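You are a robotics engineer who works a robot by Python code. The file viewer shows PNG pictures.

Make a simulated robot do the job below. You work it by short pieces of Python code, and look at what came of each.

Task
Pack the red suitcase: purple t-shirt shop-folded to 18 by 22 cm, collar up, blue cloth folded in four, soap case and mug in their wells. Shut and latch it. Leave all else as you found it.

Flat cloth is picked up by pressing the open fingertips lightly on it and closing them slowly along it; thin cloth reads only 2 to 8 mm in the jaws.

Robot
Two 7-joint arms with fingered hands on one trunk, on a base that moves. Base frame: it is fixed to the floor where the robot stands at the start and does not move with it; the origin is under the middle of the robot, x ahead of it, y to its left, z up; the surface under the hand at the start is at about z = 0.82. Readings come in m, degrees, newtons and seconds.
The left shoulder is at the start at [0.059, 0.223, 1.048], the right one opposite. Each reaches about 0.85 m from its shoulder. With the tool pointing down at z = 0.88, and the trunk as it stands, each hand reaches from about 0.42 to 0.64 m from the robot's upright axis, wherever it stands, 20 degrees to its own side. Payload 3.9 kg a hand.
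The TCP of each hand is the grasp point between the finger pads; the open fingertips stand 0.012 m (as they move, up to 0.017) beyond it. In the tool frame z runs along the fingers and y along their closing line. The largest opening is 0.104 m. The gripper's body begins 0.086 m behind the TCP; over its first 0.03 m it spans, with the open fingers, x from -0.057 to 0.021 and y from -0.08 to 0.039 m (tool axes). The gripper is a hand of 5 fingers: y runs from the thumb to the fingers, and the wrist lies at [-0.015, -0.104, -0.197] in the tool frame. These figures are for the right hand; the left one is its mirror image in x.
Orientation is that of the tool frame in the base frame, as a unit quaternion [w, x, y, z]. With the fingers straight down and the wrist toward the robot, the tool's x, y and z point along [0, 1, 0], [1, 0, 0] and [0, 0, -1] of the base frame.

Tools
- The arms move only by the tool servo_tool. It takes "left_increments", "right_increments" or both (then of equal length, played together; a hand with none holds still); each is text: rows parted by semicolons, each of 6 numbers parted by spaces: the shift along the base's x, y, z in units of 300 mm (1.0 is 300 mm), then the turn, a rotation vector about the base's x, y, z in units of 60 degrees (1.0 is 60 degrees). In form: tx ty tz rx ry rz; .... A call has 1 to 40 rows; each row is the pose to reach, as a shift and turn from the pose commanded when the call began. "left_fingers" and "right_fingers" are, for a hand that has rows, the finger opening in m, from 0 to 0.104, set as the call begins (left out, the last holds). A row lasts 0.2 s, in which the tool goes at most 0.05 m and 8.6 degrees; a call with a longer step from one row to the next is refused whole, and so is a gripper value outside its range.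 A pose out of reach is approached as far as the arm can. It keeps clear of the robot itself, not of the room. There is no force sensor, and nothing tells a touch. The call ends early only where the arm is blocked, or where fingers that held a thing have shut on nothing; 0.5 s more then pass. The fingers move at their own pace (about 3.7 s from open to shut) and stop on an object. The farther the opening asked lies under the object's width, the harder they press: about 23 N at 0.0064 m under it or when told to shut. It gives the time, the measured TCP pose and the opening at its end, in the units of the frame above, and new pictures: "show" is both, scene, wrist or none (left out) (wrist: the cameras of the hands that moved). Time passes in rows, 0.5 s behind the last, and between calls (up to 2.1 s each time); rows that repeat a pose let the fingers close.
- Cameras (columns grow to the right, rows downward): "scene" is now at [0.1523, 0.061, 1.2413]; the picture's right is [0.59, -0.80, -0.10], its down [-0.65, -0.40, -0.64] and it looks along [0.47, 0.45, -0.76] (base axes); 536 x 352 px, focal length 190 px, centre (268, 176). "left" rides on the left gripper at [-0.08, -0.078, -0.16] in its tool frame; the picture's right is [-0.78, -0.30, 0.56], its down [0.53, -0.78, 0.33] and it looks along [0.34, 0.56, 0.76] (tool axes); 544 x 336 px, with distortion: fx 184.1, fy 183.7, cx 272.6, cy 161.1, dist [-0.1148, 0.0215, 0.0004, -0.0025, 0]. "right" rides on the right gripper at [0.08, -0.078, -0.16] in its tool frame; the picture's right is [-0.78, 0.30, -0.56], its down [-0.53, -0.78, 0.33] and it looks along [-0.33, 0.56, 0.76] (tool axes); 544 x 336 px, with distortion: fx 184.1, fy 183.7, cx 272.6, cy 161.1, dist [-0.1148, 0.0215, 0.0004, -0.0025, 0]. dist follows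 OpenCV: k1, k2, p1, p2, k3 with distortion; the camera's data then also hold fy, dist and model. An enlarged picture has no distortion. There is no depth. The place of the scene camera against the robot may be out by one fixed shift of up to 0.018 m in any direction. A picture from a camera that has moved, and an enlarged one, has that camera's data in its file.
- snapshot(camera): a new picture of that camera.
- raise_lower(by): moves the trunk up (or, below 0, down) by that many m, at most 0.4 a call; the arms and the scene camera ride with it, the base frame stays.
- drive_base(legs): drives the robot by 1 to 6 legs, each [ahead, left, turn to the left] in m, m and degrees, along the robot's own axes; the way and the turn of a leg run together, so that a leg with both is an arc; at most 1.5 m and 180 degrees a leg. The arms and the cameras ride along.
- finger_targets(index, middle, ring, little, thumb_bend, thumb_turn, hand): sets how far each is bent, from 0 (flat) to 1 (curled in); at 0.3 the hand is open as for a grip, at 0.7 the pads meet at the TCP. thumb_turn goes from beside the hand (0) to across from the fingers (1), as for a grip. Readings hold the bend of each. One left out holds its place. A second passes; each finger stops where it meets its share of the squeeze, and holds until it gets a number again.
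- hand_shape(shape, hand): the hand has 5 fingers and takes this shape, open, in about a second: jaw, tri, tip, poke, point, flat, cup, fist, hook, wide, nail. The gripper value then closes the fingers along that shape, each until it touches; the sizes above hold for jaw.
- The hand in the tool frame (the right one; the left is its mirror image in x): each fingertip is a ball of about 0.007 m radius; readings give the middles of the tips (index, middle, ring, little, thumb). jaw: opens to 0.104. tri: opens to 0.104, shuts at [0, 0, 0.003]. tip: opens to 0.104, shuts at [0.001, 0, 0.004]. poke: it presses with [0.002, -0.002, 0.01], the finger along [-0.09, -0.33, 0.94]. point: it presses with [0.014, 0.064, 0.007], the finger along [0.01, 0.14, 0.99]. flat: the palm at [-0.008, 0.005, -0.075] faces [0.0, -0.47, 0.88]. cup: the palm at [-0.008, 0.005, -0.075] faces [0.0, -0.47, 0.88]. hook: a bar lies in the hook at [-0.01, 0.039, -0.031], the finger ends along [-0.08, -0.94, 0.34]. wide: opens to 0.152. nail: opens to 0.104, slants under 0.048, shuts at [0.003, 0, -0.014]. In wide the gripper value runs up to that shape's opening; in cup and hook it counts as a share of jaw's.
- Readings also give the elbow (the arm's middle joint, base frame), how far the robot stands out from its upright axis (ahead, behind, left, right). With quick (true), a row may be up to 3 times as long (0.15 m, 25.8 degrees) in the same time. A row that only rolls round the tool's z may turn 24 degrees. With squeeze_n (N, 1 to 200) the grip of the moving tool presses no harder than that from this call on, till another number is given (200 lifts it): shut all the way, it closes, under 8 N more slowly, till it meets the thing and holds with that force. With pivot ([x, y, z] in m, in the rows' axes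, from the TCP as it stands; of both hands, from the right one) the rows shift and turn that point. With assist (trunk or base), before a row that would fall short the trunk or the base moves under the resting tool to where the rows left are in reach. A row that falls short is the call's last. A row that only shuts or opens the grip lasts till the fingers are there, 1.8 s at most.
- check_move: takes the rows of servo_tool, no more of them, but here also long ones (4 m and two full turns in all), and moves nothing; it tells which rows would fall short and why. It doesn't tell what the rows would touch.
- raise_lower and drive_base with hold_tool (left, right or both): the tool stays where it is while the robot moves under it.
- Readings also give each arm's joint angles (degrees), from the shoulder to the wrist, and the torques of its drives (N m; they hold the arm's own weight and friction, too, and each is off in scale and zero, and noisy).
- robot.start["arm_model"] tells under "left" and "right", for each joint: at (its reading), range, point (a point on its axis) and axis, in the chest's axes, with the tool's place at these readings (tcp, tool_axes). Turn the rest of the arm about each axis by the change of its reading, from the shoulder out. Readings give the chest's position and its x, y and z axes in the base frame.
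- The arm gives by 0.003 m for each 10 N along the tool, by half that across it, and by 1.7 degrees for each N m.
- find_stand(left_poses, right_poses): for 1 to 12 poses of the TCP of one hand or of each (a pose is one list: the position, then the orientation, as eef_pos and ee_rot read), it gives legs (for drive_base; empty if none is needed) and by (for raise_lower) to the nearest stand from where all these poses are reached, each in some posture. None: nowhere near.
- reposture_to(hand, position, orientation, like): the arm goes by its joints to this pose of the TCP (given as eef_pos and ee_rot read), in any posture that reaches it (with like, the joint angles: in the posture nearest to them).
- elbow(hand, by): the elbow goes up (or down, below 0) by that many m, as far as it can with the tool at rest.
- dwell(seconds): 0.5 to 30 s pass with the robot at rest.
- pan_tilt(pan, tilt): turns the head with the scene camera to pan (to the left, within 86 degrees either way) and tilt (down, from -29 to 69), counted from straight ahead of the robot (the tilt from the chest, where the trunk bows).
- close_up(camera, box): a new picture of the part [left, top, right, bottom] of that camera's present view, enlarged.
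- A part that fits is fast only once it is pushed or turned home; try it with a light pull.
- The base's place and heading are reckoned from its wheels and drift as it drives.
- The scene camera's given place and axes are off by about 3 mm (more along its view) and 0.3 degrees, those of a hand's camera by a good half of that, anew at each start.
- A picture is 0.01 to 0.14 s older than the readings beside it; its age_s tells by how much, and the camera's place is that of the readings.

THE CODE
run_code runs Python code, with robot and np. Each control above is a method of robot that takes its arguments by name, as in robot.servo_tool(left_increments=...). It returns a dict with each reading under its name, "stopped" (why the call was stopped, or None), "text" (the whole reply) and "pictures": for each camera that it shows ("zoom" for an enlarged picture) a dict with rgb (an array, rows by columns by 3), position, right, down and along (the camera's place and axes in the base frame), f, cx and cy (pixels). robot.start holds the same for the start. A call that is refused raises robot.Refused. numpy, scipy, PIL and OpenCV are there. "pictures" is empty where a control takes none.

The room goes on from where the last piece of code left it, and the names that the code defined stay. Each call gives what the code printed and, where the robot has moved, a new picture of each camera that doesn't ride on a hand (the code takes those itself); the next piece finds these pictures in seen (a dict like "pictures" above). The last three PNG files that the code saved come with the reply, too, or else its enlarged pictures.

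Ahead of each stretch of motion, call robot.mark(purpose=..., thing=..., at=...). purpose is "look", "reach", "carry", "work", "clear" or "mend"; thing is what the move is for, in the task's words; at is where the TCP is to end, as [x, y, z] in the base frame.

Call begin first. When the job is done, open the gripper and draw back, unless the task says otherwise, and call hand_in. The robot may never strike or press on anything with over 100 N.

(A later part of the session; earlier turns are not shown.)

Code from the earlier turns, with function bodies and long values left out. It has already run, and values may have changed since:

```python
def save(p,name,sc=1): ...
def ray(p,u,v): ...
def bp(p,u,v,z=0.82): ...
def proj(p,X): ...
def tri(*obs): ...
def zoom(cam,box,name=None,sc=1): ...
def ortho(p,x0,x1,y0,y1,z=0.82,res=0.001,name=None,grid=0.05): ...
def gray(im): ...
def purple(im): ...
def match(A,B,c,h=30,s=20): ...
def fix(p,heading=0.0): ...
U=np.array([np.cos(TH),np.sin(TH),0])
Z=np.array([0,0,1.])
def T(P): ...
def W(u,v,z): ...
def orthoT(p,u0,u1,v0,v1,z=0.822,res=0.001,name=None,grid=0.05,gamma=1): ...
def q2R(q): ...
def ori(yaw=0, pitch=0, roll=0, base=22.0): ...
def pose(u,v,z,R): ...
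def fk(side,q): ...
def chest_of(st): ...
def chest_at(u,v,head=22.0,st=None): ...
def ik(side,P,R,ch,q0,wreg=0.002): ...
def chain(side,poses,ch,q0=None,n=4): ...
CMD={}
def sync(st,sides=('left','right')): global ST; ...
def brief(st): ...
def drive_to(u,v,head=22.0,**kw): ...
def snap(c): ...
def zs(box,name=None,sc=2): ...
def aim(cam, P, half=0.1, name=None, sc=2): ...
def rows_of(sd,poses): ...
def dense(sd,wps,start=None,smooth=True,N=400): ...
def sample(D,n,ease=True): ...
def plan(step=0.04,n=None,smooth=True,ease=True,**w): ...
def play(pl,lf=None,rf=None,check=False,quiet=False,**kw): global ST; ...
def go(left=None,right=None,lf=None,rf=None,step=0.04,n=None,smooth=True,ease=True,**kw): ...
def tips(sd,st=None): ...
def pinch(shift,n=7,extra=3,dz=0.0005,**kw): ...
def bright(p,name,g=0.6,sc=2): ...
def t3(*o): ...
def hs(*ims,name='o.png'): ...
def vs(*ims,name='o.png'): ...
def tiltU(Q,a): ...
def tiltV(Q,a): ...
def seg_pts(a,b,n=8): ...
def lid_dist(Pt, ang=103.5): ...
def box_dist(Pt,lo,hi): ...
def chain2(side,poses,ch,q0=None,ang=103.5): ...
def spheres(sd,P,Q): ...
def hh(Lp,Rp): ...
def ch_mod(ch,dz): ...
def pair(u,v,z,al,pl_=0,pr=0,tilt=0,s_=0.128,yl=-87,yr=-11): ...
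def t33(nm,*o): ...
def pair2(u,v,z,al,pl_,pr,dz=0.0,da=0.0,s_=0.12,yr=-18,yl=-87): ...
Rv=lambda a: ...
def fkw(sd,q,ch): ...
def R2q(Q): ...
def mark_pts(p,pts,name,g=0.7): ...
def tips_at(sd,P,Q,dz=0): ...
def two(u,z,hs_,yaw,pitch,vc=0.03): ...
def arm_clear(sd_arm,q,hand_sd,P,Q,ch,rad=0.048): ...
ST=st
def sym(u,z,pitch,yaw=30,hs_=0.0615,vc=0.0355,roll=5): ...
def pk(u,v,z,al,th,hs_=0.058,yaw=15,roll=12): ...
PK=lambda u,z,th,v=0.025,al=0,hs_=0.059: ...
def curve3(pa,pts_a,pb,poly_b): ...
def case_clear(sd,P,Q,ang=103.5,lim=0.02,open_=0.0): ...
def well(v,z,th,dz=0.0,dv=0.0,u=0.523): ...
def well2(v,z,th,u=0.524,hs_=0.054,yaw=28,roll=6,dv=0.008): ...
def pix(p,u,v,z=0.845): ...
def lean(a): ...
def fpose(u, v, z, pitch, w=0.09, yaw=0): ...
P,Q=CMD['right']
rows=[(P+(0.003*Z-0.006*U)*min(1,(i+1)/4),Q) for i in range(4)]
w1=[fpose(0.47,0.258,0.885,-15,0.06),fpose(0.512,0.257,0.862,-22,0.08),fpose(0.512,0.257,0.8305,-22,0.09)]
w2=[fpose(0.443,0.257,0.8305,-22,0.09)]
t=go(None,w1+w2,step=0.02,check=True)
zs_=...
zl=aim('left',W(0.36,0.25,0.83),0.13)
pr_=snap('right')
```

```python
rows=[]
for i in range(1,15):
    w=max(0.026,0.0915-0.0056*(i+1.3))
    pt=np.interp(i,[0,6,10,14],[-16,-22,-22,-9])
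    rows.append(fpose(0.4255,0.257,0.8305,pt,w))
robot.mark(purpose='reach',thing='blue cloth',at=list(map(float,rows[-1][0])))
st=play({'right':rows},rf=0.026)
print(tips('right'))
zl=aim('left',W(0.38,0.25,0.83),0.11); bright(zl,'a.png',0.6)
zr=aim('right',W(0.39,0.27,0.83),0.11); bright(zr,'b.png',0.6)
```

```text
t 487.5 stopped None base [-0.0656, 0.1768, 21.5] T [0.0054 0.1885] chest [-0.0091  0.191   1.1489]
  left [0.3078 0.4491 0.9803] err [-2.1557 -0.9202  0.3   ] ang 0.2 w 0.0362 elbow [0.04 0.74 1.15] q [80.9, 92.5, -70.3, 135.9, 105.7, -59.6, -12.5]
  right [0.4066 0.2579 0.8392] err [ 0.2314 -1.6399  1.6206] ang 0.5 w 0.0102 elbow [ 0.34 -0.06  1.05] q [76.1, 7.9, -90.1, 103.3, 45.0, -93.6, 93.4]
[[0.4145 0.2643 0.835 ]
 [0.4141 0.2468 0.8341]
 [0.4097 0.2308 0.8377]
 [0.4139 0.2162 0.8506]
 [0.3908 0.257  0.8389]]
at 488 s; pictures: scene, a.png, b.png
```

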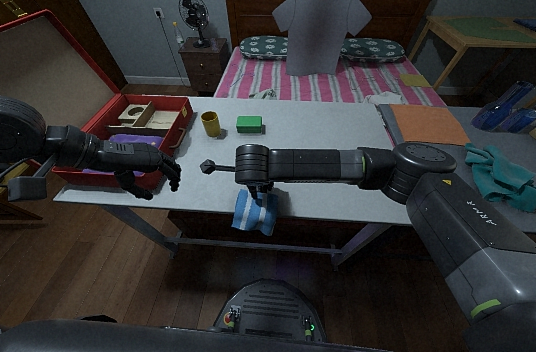

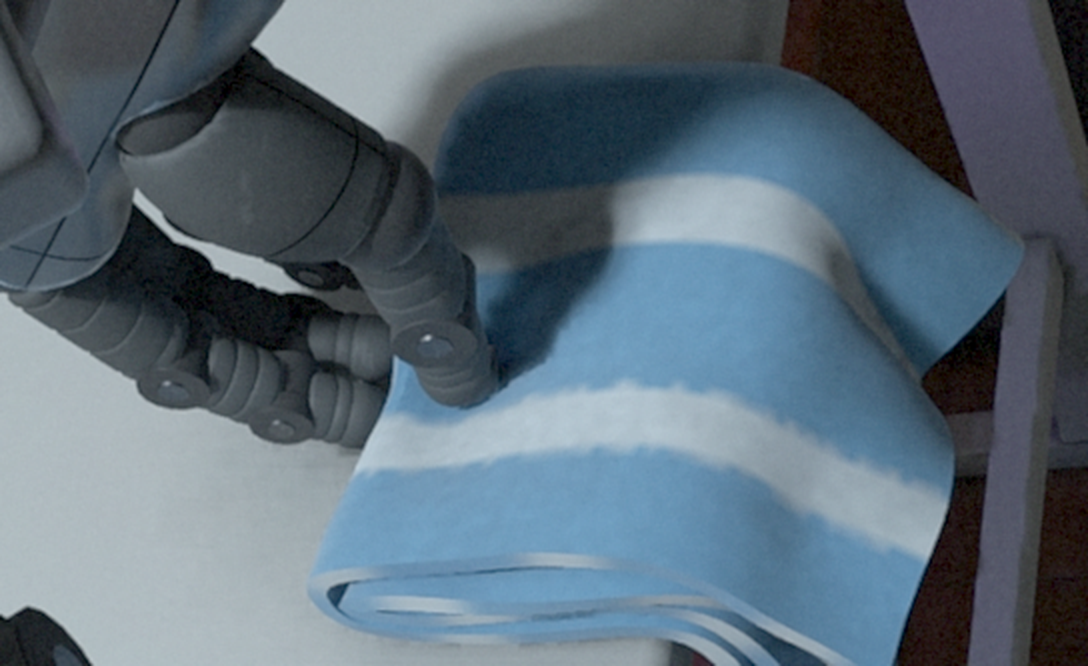

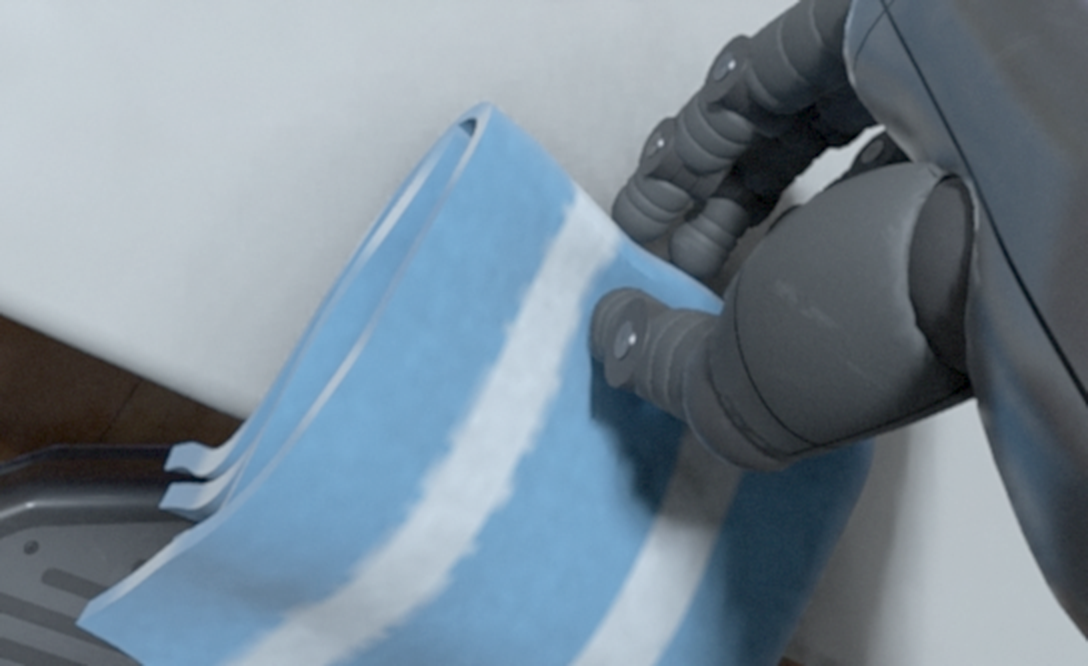

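```python
P,Q=CMD['right']
robot.mark(purpose='carry',thing='blue cloth',at=list(map(float,W(0.46,0.258,0.87))))
st=play({'right':[(P+(-0.004*U+0.0*Z)*min(1,(i+1)/3),Q) for i in range(4)]},rf=0.0)
print(tips('right'))
zr=aim('right',W(0.39,0.27,0.83),0.11); bright(zr,'a.png',0.6)
P,Q=CMD['right']
st=go(None,[(P+0.025*U+0.003*Z,Q),(P+0.05*U+0.014*Z,Q),(P+0.06*U+0.035*Z,Q)],n=8)
print(tips('right'))
zl=aim('left',W(0.42,0.25,0.85),0.12); bright(zl,'b.png',0.6)
zr=aim('right',W(0.43,0.27,0.85),0.11); bright(zr,'c.png',0.6)
```

```text
t 488.8 stopped None base [-0.0655, 0.1768, 21.5] T [0.0055 0.1885] chest [-0.0088  0.1911  1.1489]
  left [0.308  0.4494 0.9804] err [-2.0433 -0.6421  0.4   ] ang 0.2 w 0.0362 elbow [0.04 0.74 1.15] q [81.0, 92.5, -70.3, 135.9, 105.7, -59.7, -12.5]
  right [0.4037 0.2581 0.8398] err [ 1.2981 -1.4255  2.2206] ang 0.2 w 0.0 elbow [ 0.34 -0.06  1.05] q [76.0, 8.0, -90.2, 104.2, 44.5, -94.1, 94.2]
[[0.4081 0.2632 0.8353]
 [0.4068 0.247  0.8362]
 [0.4044 0.231  0.839 ]
 [0.4073 0.2157 0.8521]
 [0.3939 0.2572 0.8394]]
t 491.0 stopped None base [-0.0655, 0.1768, 21.5] T [0.0055 0.1885] chest [-0.0084  0.1912  1.1483]
  left [0.3083 0.4492 0.9803] err [-1.6725 -0.7919  0.3   ] ang 0.2 w 0.0362 elbow [0.04 0.74 1.15] q [81.1, 92.5, -70.2, 136.0, 105.8, -59.7, -12.5]
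  right [0.4622 0.2582 0.8722] err [-0.2071 -1.3311 -0.3794] ang 0.3 w 0.0 elbow [ 0.35 -0.06  1.08] q [80.6, 7.4, -86.5, 94.4, 49.5, -90.6, 85.1]
[[0.4642 0.2654 0.8673]
 [0.464  0.2515 0.867 ]
 [0.4629 0.2311 0.8714]
 [0.4658 0.2158 0.8845]
 [0.4517 0.2588 0.8701]]
at 491 s; pictures: scene, a.png, b.png, c.png
```

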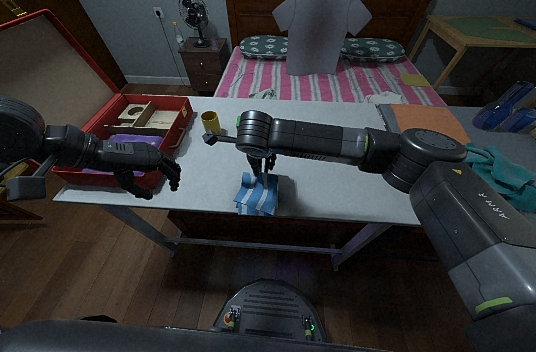

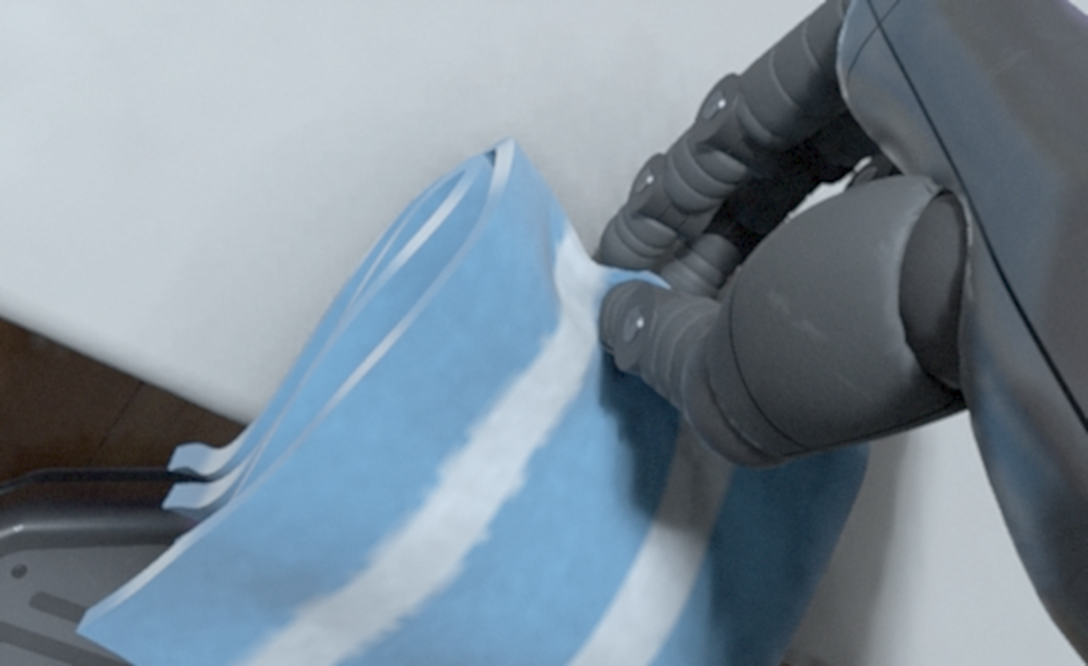

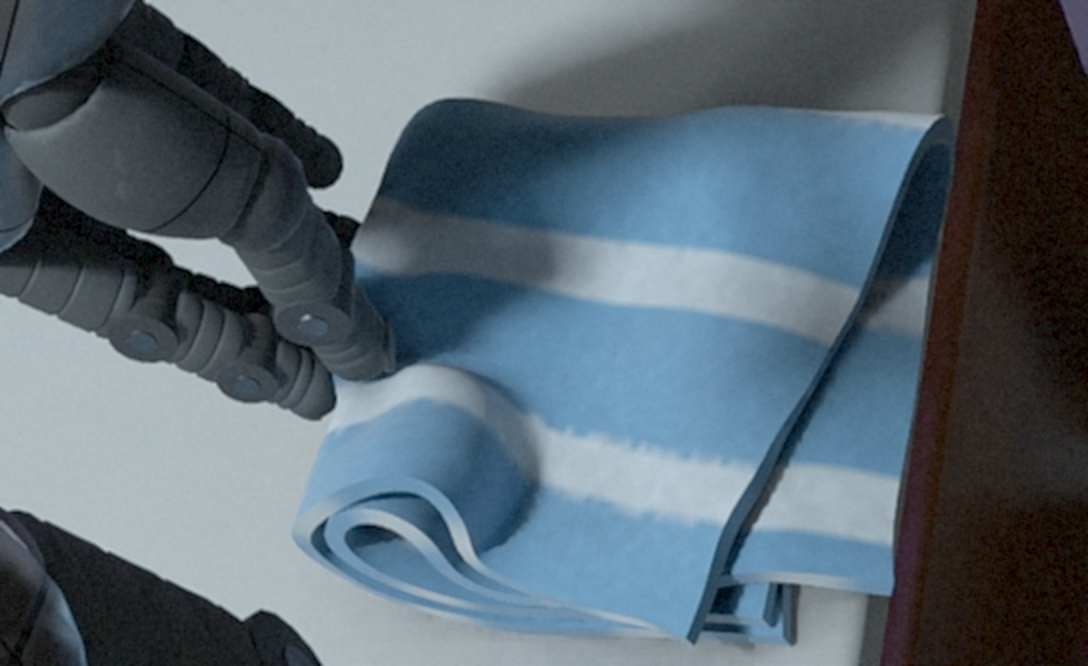

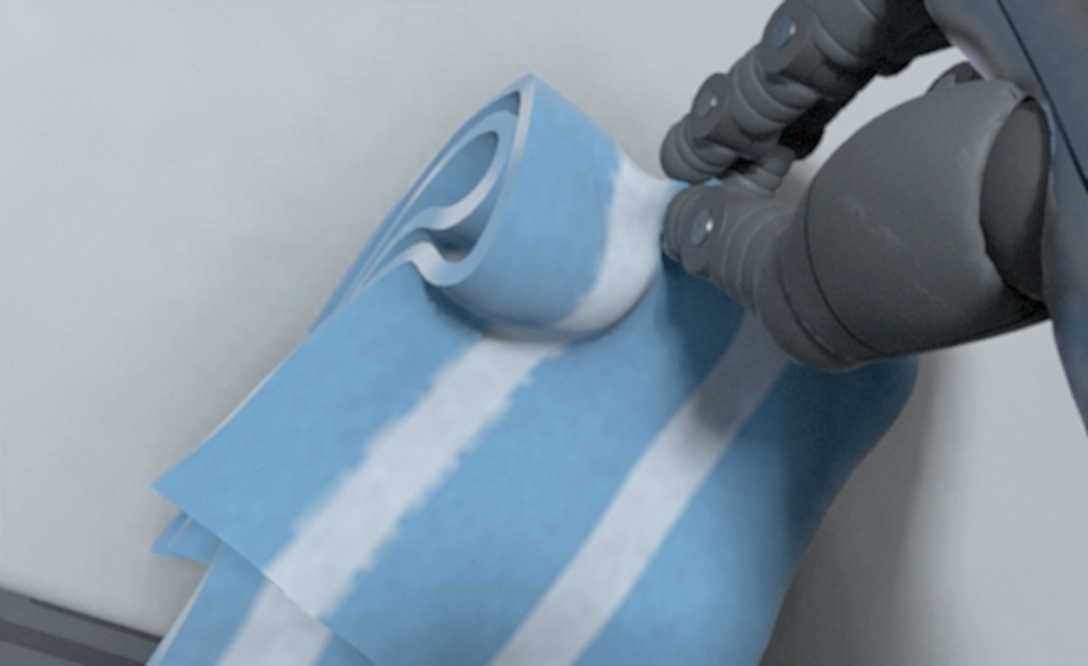

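```python
robot.mark(purpose='mend',thing='blue cloth',at=list(map(float,W(0.485,0.258,0.841))))
Q=ori(0,-16)
st=go(None,[(W(0.473,0.258,0.855),ori(0,-13)),(W(0.484,0.258,0.842),Q)],n=6,quiet=True)
zl=aim('left',W(0.44,0.25,0.84),0.12); bright(zl,'a.png',0.6)
P,Q=CMD['right']
st=play({'right':[(P+(0.002*U+0.006*Z)*min(1,(i+1)/6),ori(0,np.interp(i,[0,5],[-17,-22]))) for i in range(8)]},rf=0.05)
print(tips('right'))
zl=aim('left',W(0.44,0.25,0.84),0.12); bright(zl,'b.png',0.6)
zr=aim('right',W(0.44,0.27,0.84),0.12); bright(zr,'c.png',0.6)
```

```text
t 494.7 stopped None base [-0.0656, 0.1768, 21.5] T [0.0054 0.1885] chest [-0.0082  0.1912  1.1483]
  left [0.3085 0.4493 0.9802] err [-1.5423 -0.7367  0.2   ] ang 0.2 w 0.0362 elbow [0.04 0.74 1.15] q [81.0, 92.5, -70.2, 136.0, 105.8, -59.7, -12.5]
  right [0.4857 0.2564 0.8476] err [-0.2764 -1.5841 -0.4   ] ang 0.2 w 0.0499 elbow [ 0.35 -0.04  1.06] q [78.4, 4.3, -82.9, 77.3, 59.8, -87.5, 71.3]
[[0.5139 0.2625 0.8315]
 [0.514  0.2456 0.8315]
 [0.5159 0.2296 0.8355]
 [0.5219 0.2133 0.8474]
 [0.4549 0.2562 0.8566]]
at 495 s; pictures: scene, a.png, b.png, c.png
```

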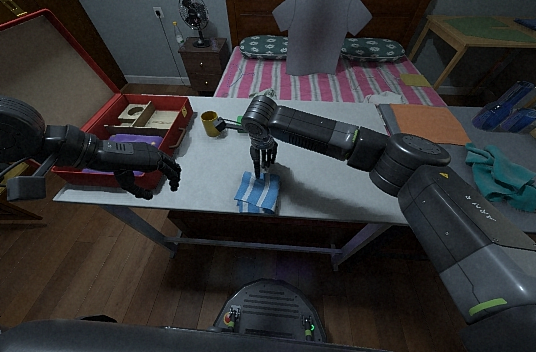

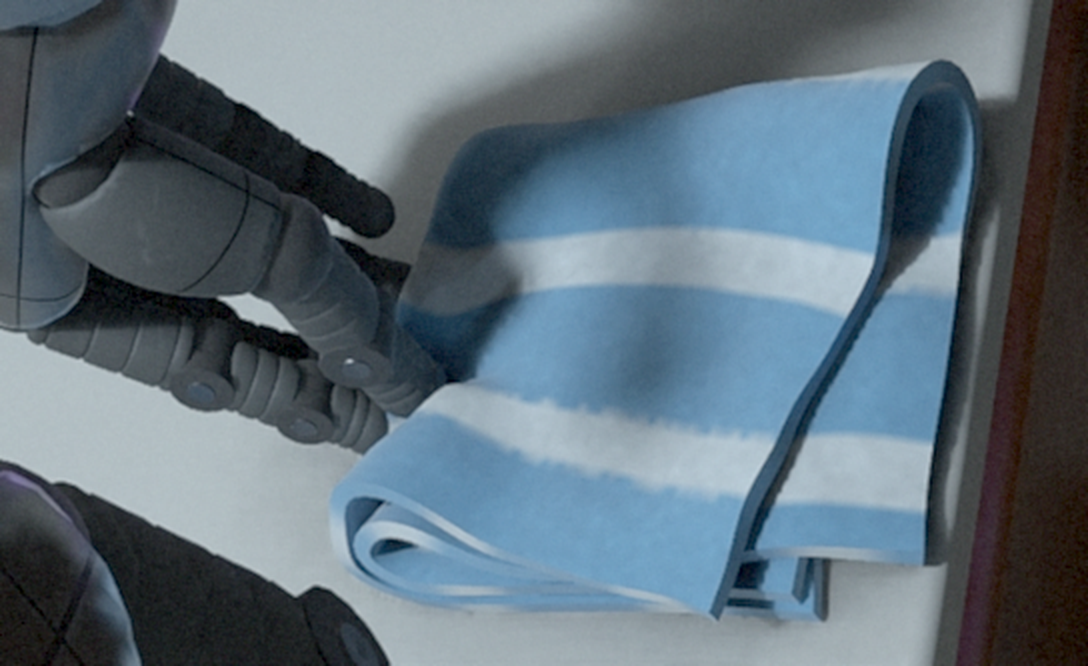

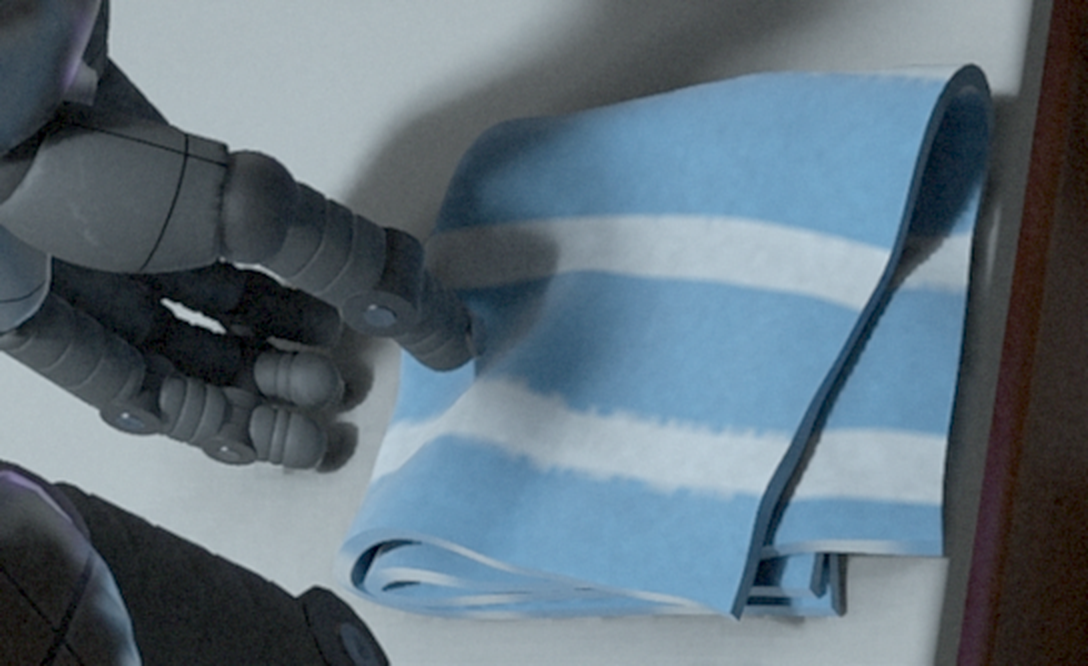

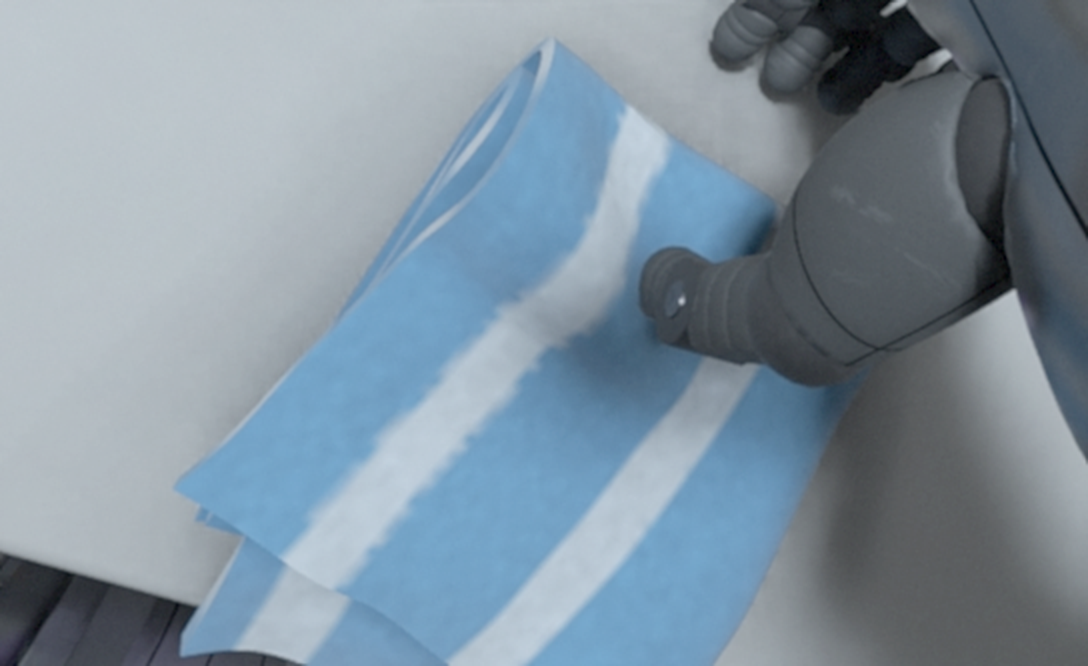

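```python
zs_=aim('scene',W(0.42,0.25,0.84),0.13); bright(zs_,'a.png',0.6)
pr_=snap('right');orthoT(pr_,0.32,0.54,0.14,0.36,z=0.832,res=0.0004,name='b.png',grid=0.02,gamma=0.7)
pl_=aim('left',W(0.42,0.25,0.84),0.14);orthoT(pl_,0.32,0.54,0.14,0.36,z=0.832,res=0.0004,name='c.png',grid=0.02,gamma=0.7)
print('outer top');t3((zl,735,616),(zr,175,488))
print('inner top');t3((zl,943,555),(zr,181,652))
print('bottom');t3((zl,840,613),(zr,197,520))
print('apex');t3((zl,340,552),(zr,550,40))
```

```text
outer top
[0.3783 0.3204 0.8397] [0.0002 0.0002]
inner top
[0.3431 0.3008 0.8253] [0.0008 0.0008]
bottom
[0.3647 0.3116 0.8217] [0.0001 0.0001]
apex
[0.4877 0.302  0.837 ] [0.0034 0.0034]
at 495 s; pictures: a.png, b.png, c.png
```

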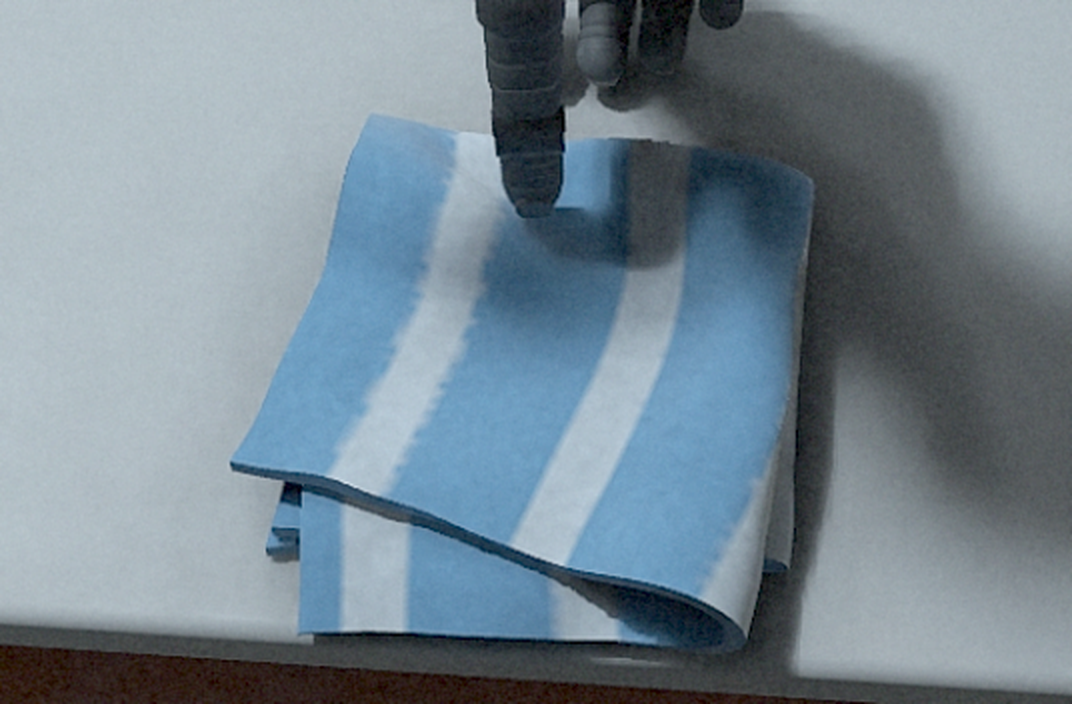

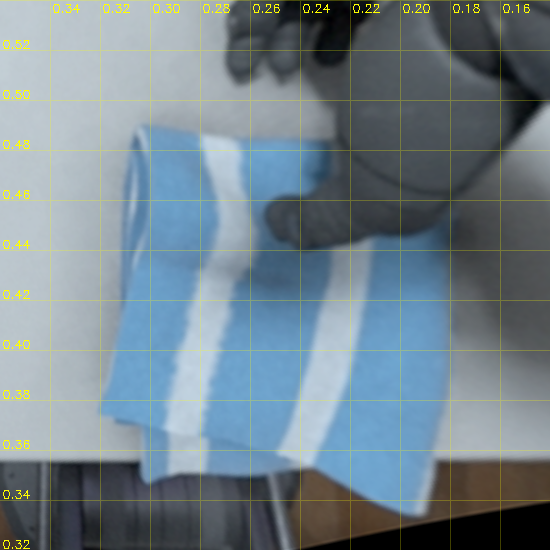

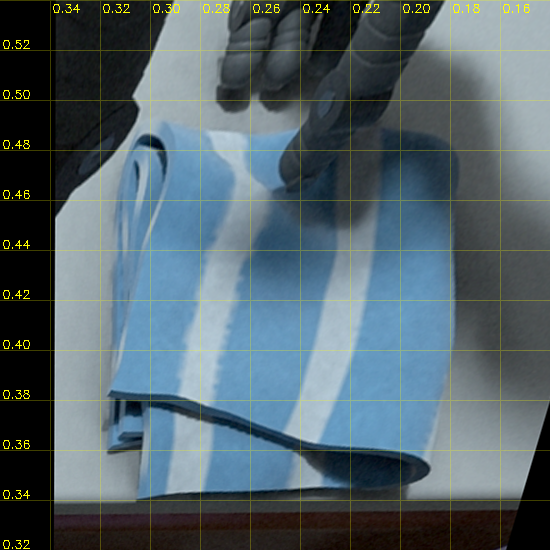

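```python
def tp(u,z,pitch,w,v=0.2585):
    # pose from the finger tips' middle
    return fpose(u,v-0.0025,z,pitch,w)
robot.mark(purpose='reach',thing='blue cloth',at=list(map(float,tp(0.459,0.829,-32,0.012)[0])))
st=go(None,[tp(0.499,0.8292,-32,0.05)],n=4,quiet=True)
print(tips('right'))
rows=[]
for i in range(1,11):
    f=min(1,(i+1.0)/7.5)
    rows.append(tp(0.499-0.040*f,0.8292,-32,0.05-0.040*f))
st=play({'right':rows},rf=0.0)
print(tips('right'))
zl=aim('left',W(0.43,0.25,0.84),0.12); bright(zl,'a.png',0.6)
zr=aim('right',W(0.43,0.27,0.84),0.12); bright(zr,'b.png',0.6)
zs_=aim('scene',W(0.42,0.25,0.84),0.13); bright(zs_,'c.png',0.6)
```

```text
[[0.4991 0.2632 0.8282]
 [0.4991 0.2463 0.8282]
 [0.5017 0.2302 0.8317]
 [0.5096 0.214  0.8425]
 [0.4454 0.2569 0.8634]]
t 498.6 stopped None base [-0.0656, 0.1768, 21.5] T [0.0054 0.1885] chest [-0.0086  0.1911  1.1489]
  left [0.3082 0.4492 0.9803] err [-1.8027 -0.8472  0.3   ] ang 0.2 w 0.0362 elbow [0.04 0.74 1.15] q [81.0, 92.5, -70.3, 136.0, 105.7, -59.7, -12.5]
  right [0.4501 0.2572 0.839 ] err [-0.8147 -1.2922  0.0488] ang 0.2 w 0.0 elbow [ 0.34 -0.04  1.06] q [76.7, 3.6, -81.7, 75.5, 67.4, -90.9, 69.7]
[[0.4495 0.2654 0.8338]
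 [0.4498 0.2458 0.8331]
 [0.4499 0.2288 0.8377]
 [0.458  0.2146 0.8486]
 [0.4368 0.2601 0.8425]]
at 499 s; pictures: scene, a.png, b.png, c.png
```

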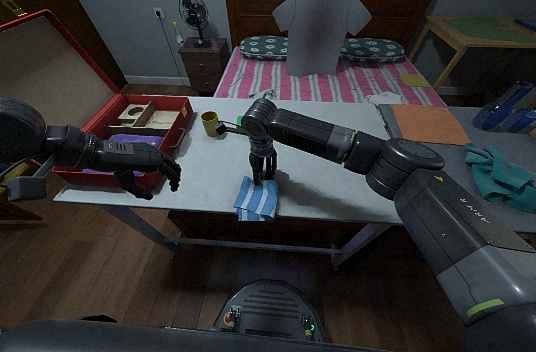

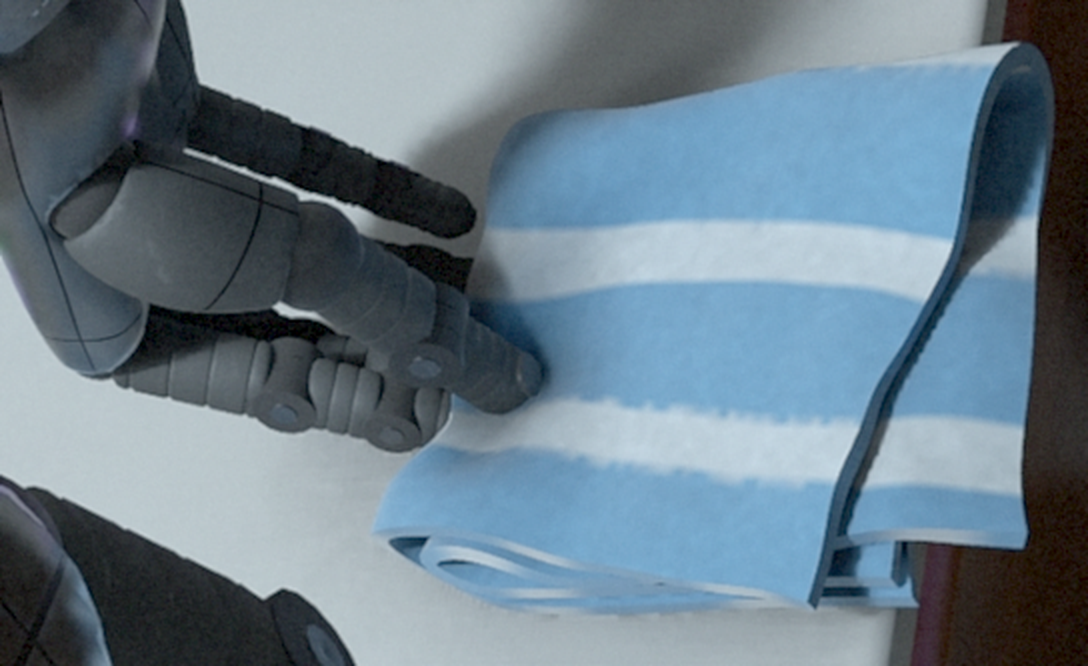

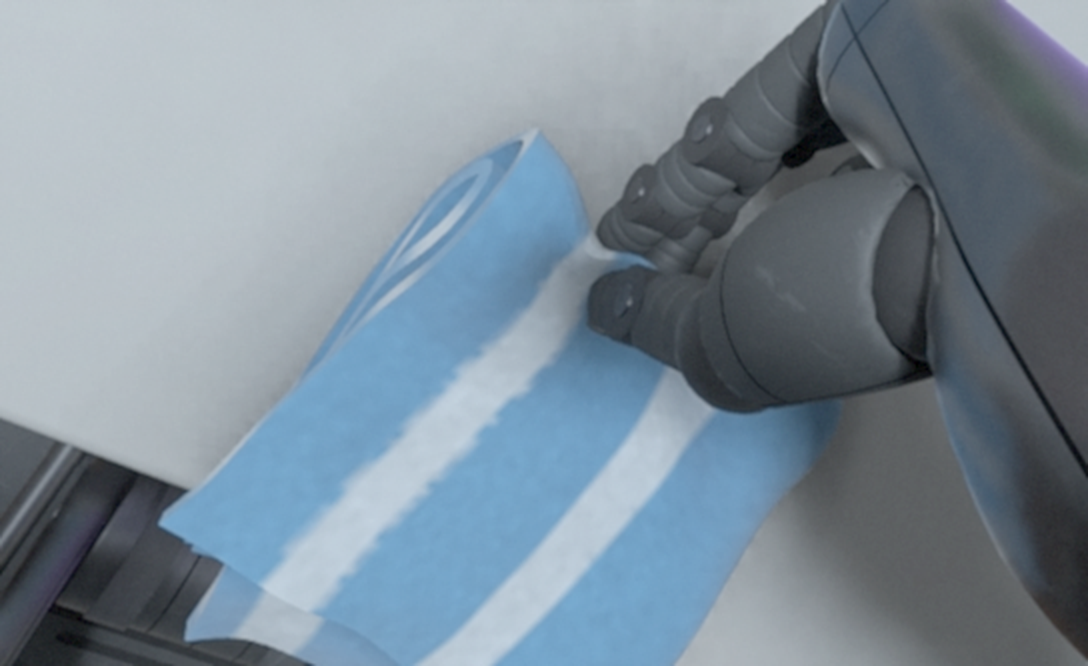

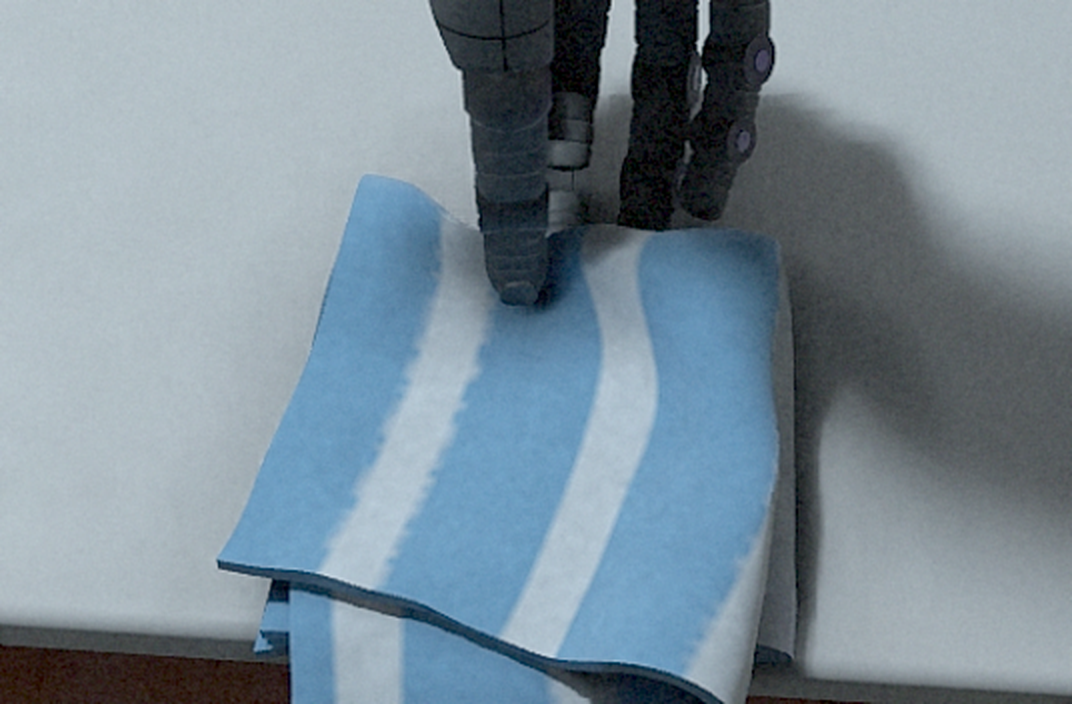

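```python
P,Q=CMD['right']
robot.mark(purpose='work',thing='blue cloth',at=list(map(float,P-0.021*U)))
st=go(None,[(P-0.021*U,Q)],n=4,quiet=True)
P,Q=CMD['right']
robot.mark(purpose='clear',thing='blue cloth',at=list(map(float,P+0.05*Z)))
rows=[(P+(0.006*U+0.007*Z)*min(1,(i+1)/5),Q) for i in range(6)]
st=play({'right':rows},rf=0.104,quiet=True)
print(tips('right'))
zl=aim('left',W(0.38,0.25,0.83),0.12); bright(zl,'a.png',0.6)
pr_=snap('right');orthoT(pr_,0.26,0.48,0.14,0.36,z=0.826,res=0.0004,name='b.png',grid=0.02,gamma=0.7)
zs_=aim('scene',W(0.38,0.25,0.83),0.13); bright(zs_,'c.png',0.6)
```

```text
[[0.5075 0.2667 0.8269]
 [0.485  0.2498 0.8273]
 [0.4981 0.2348 0.828 ]
 [0.4941 0.219  0.8469]
 [0.3842 0.2603 0.8852]]
at 502 s; pictures: scene, a.png, b.png, c.png
```

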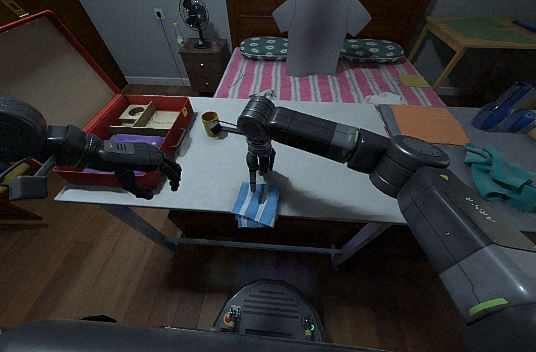

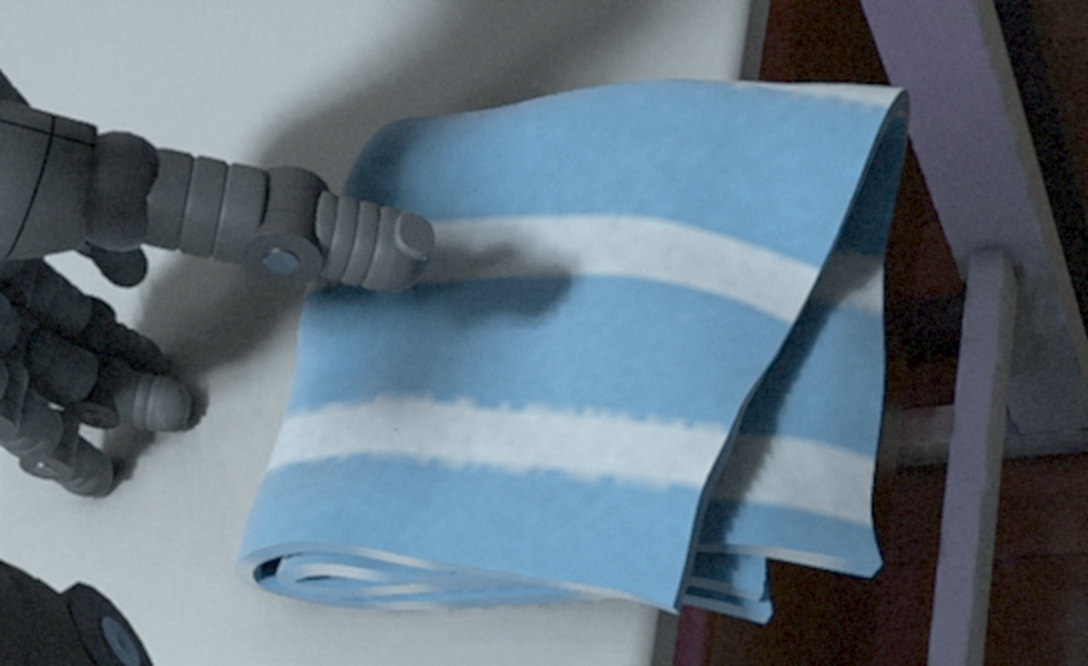

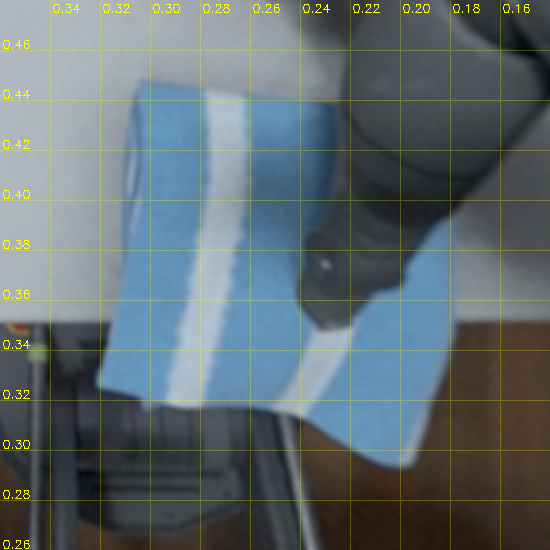

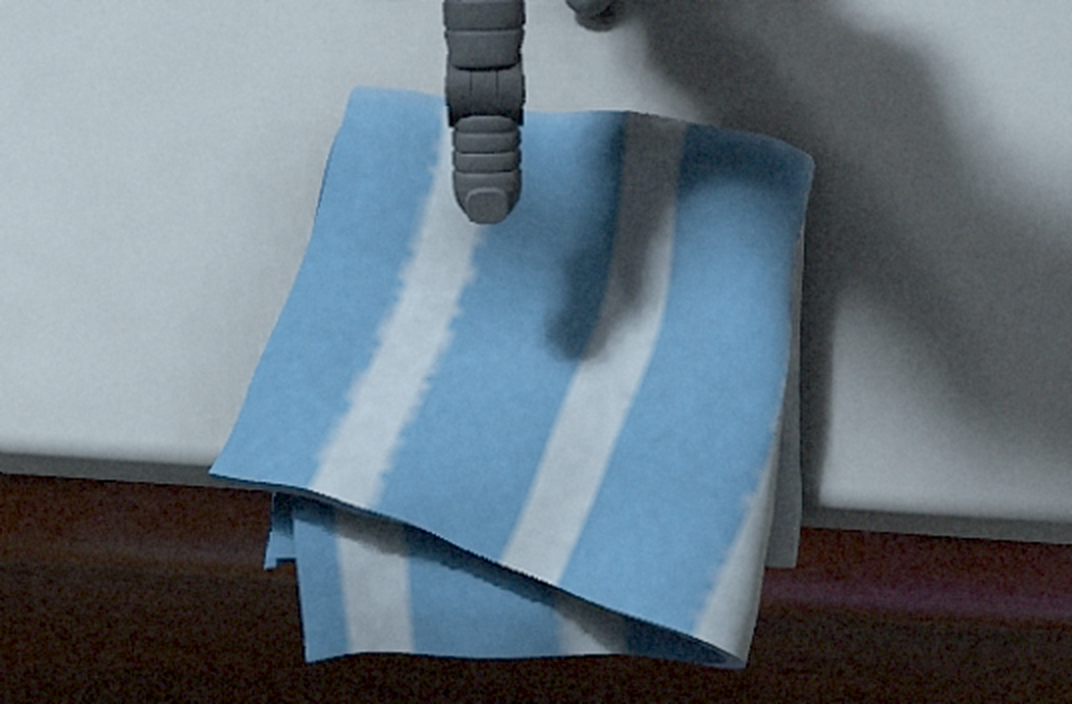

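```python
brief(ST);print(ST['right_joint torques'],ST['right_bend'])
P,Q=CMD['right']
st=go(None,[(P+0.03*Z,ori(0,-28)),(W(0.43,0.258,0.915),ori(0,-8))],n=6)
print(tips('right'))
zl=aim('left',W(0.38,0.25,0.83),0.12); bright(zl,'a.png',0.6)
zr=aim('right',W(0.37,0.26,0.83),0.12); bright(zr,'b.png',0.6)
```

```text
t 501.8 stopped None base [-0.0654, 0.1769, 21.5] T [0.0056 0.1885] chest [-0.0118  0.1913  1.1489]
  left [0.3063 0.4494 0.9807] err [-3.6589 -0.6365  0.7   ] ang 0.3 w 0.0362 elbow [0.04 0.74 1.15] q [80.9, 92.3, -70.3, 135.8, 105.6, -59.7, -12.5]
  right [0.4368 0.2606 0.858 ] err [ 0.9013  2.1335 12.0488] ang 2.6 w 0.0992 elbow [ 0.35 -0.04  1.06] q [77.7, 4.5, -81.1, 81.3, 66.1, -92.8, 73.8]
[7.59, 2.73, -2.17, -2.92, -0.32, -0.61, -0.23] [0.17, 0.32, 0.24, 0.33, 0.26, 0.97]
t 503.4 stopped None base [-0.0656, 0.1768, 21.5] T [0.0054 0.1885] chest [-0.0086  0.191   1.1479]
  left [0.308  0.4491 0.9807] err [-2.0255 -0.865   0.7   ] ang 0.2 w 0.0362 elbow [0.04 0.74 1.15] q [81.1, 92.6, -70.1, 136.0, 105.9, -59.8, -12.4]
  right [0.4291 0.2565 0.9152] err [-0.8577 -1.4808  0.2   ] ang 0.2 w 0.096 elbow [ 0.35 -0.06  1.1 ] q [84.1, 8.0, -84.0, 102.9, 52.9, -97.4, 90.1]
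[[0.4875 0.263  0.9053]
 [0.4868 0.2452 0.9039]
 [0.4894 0.228  0.9069]
 [0.4864 0.2146 0.9255]
 [0.3706 0.2569 0.9213]]
at 504 s; pictures: scene, a.png, b.png
```

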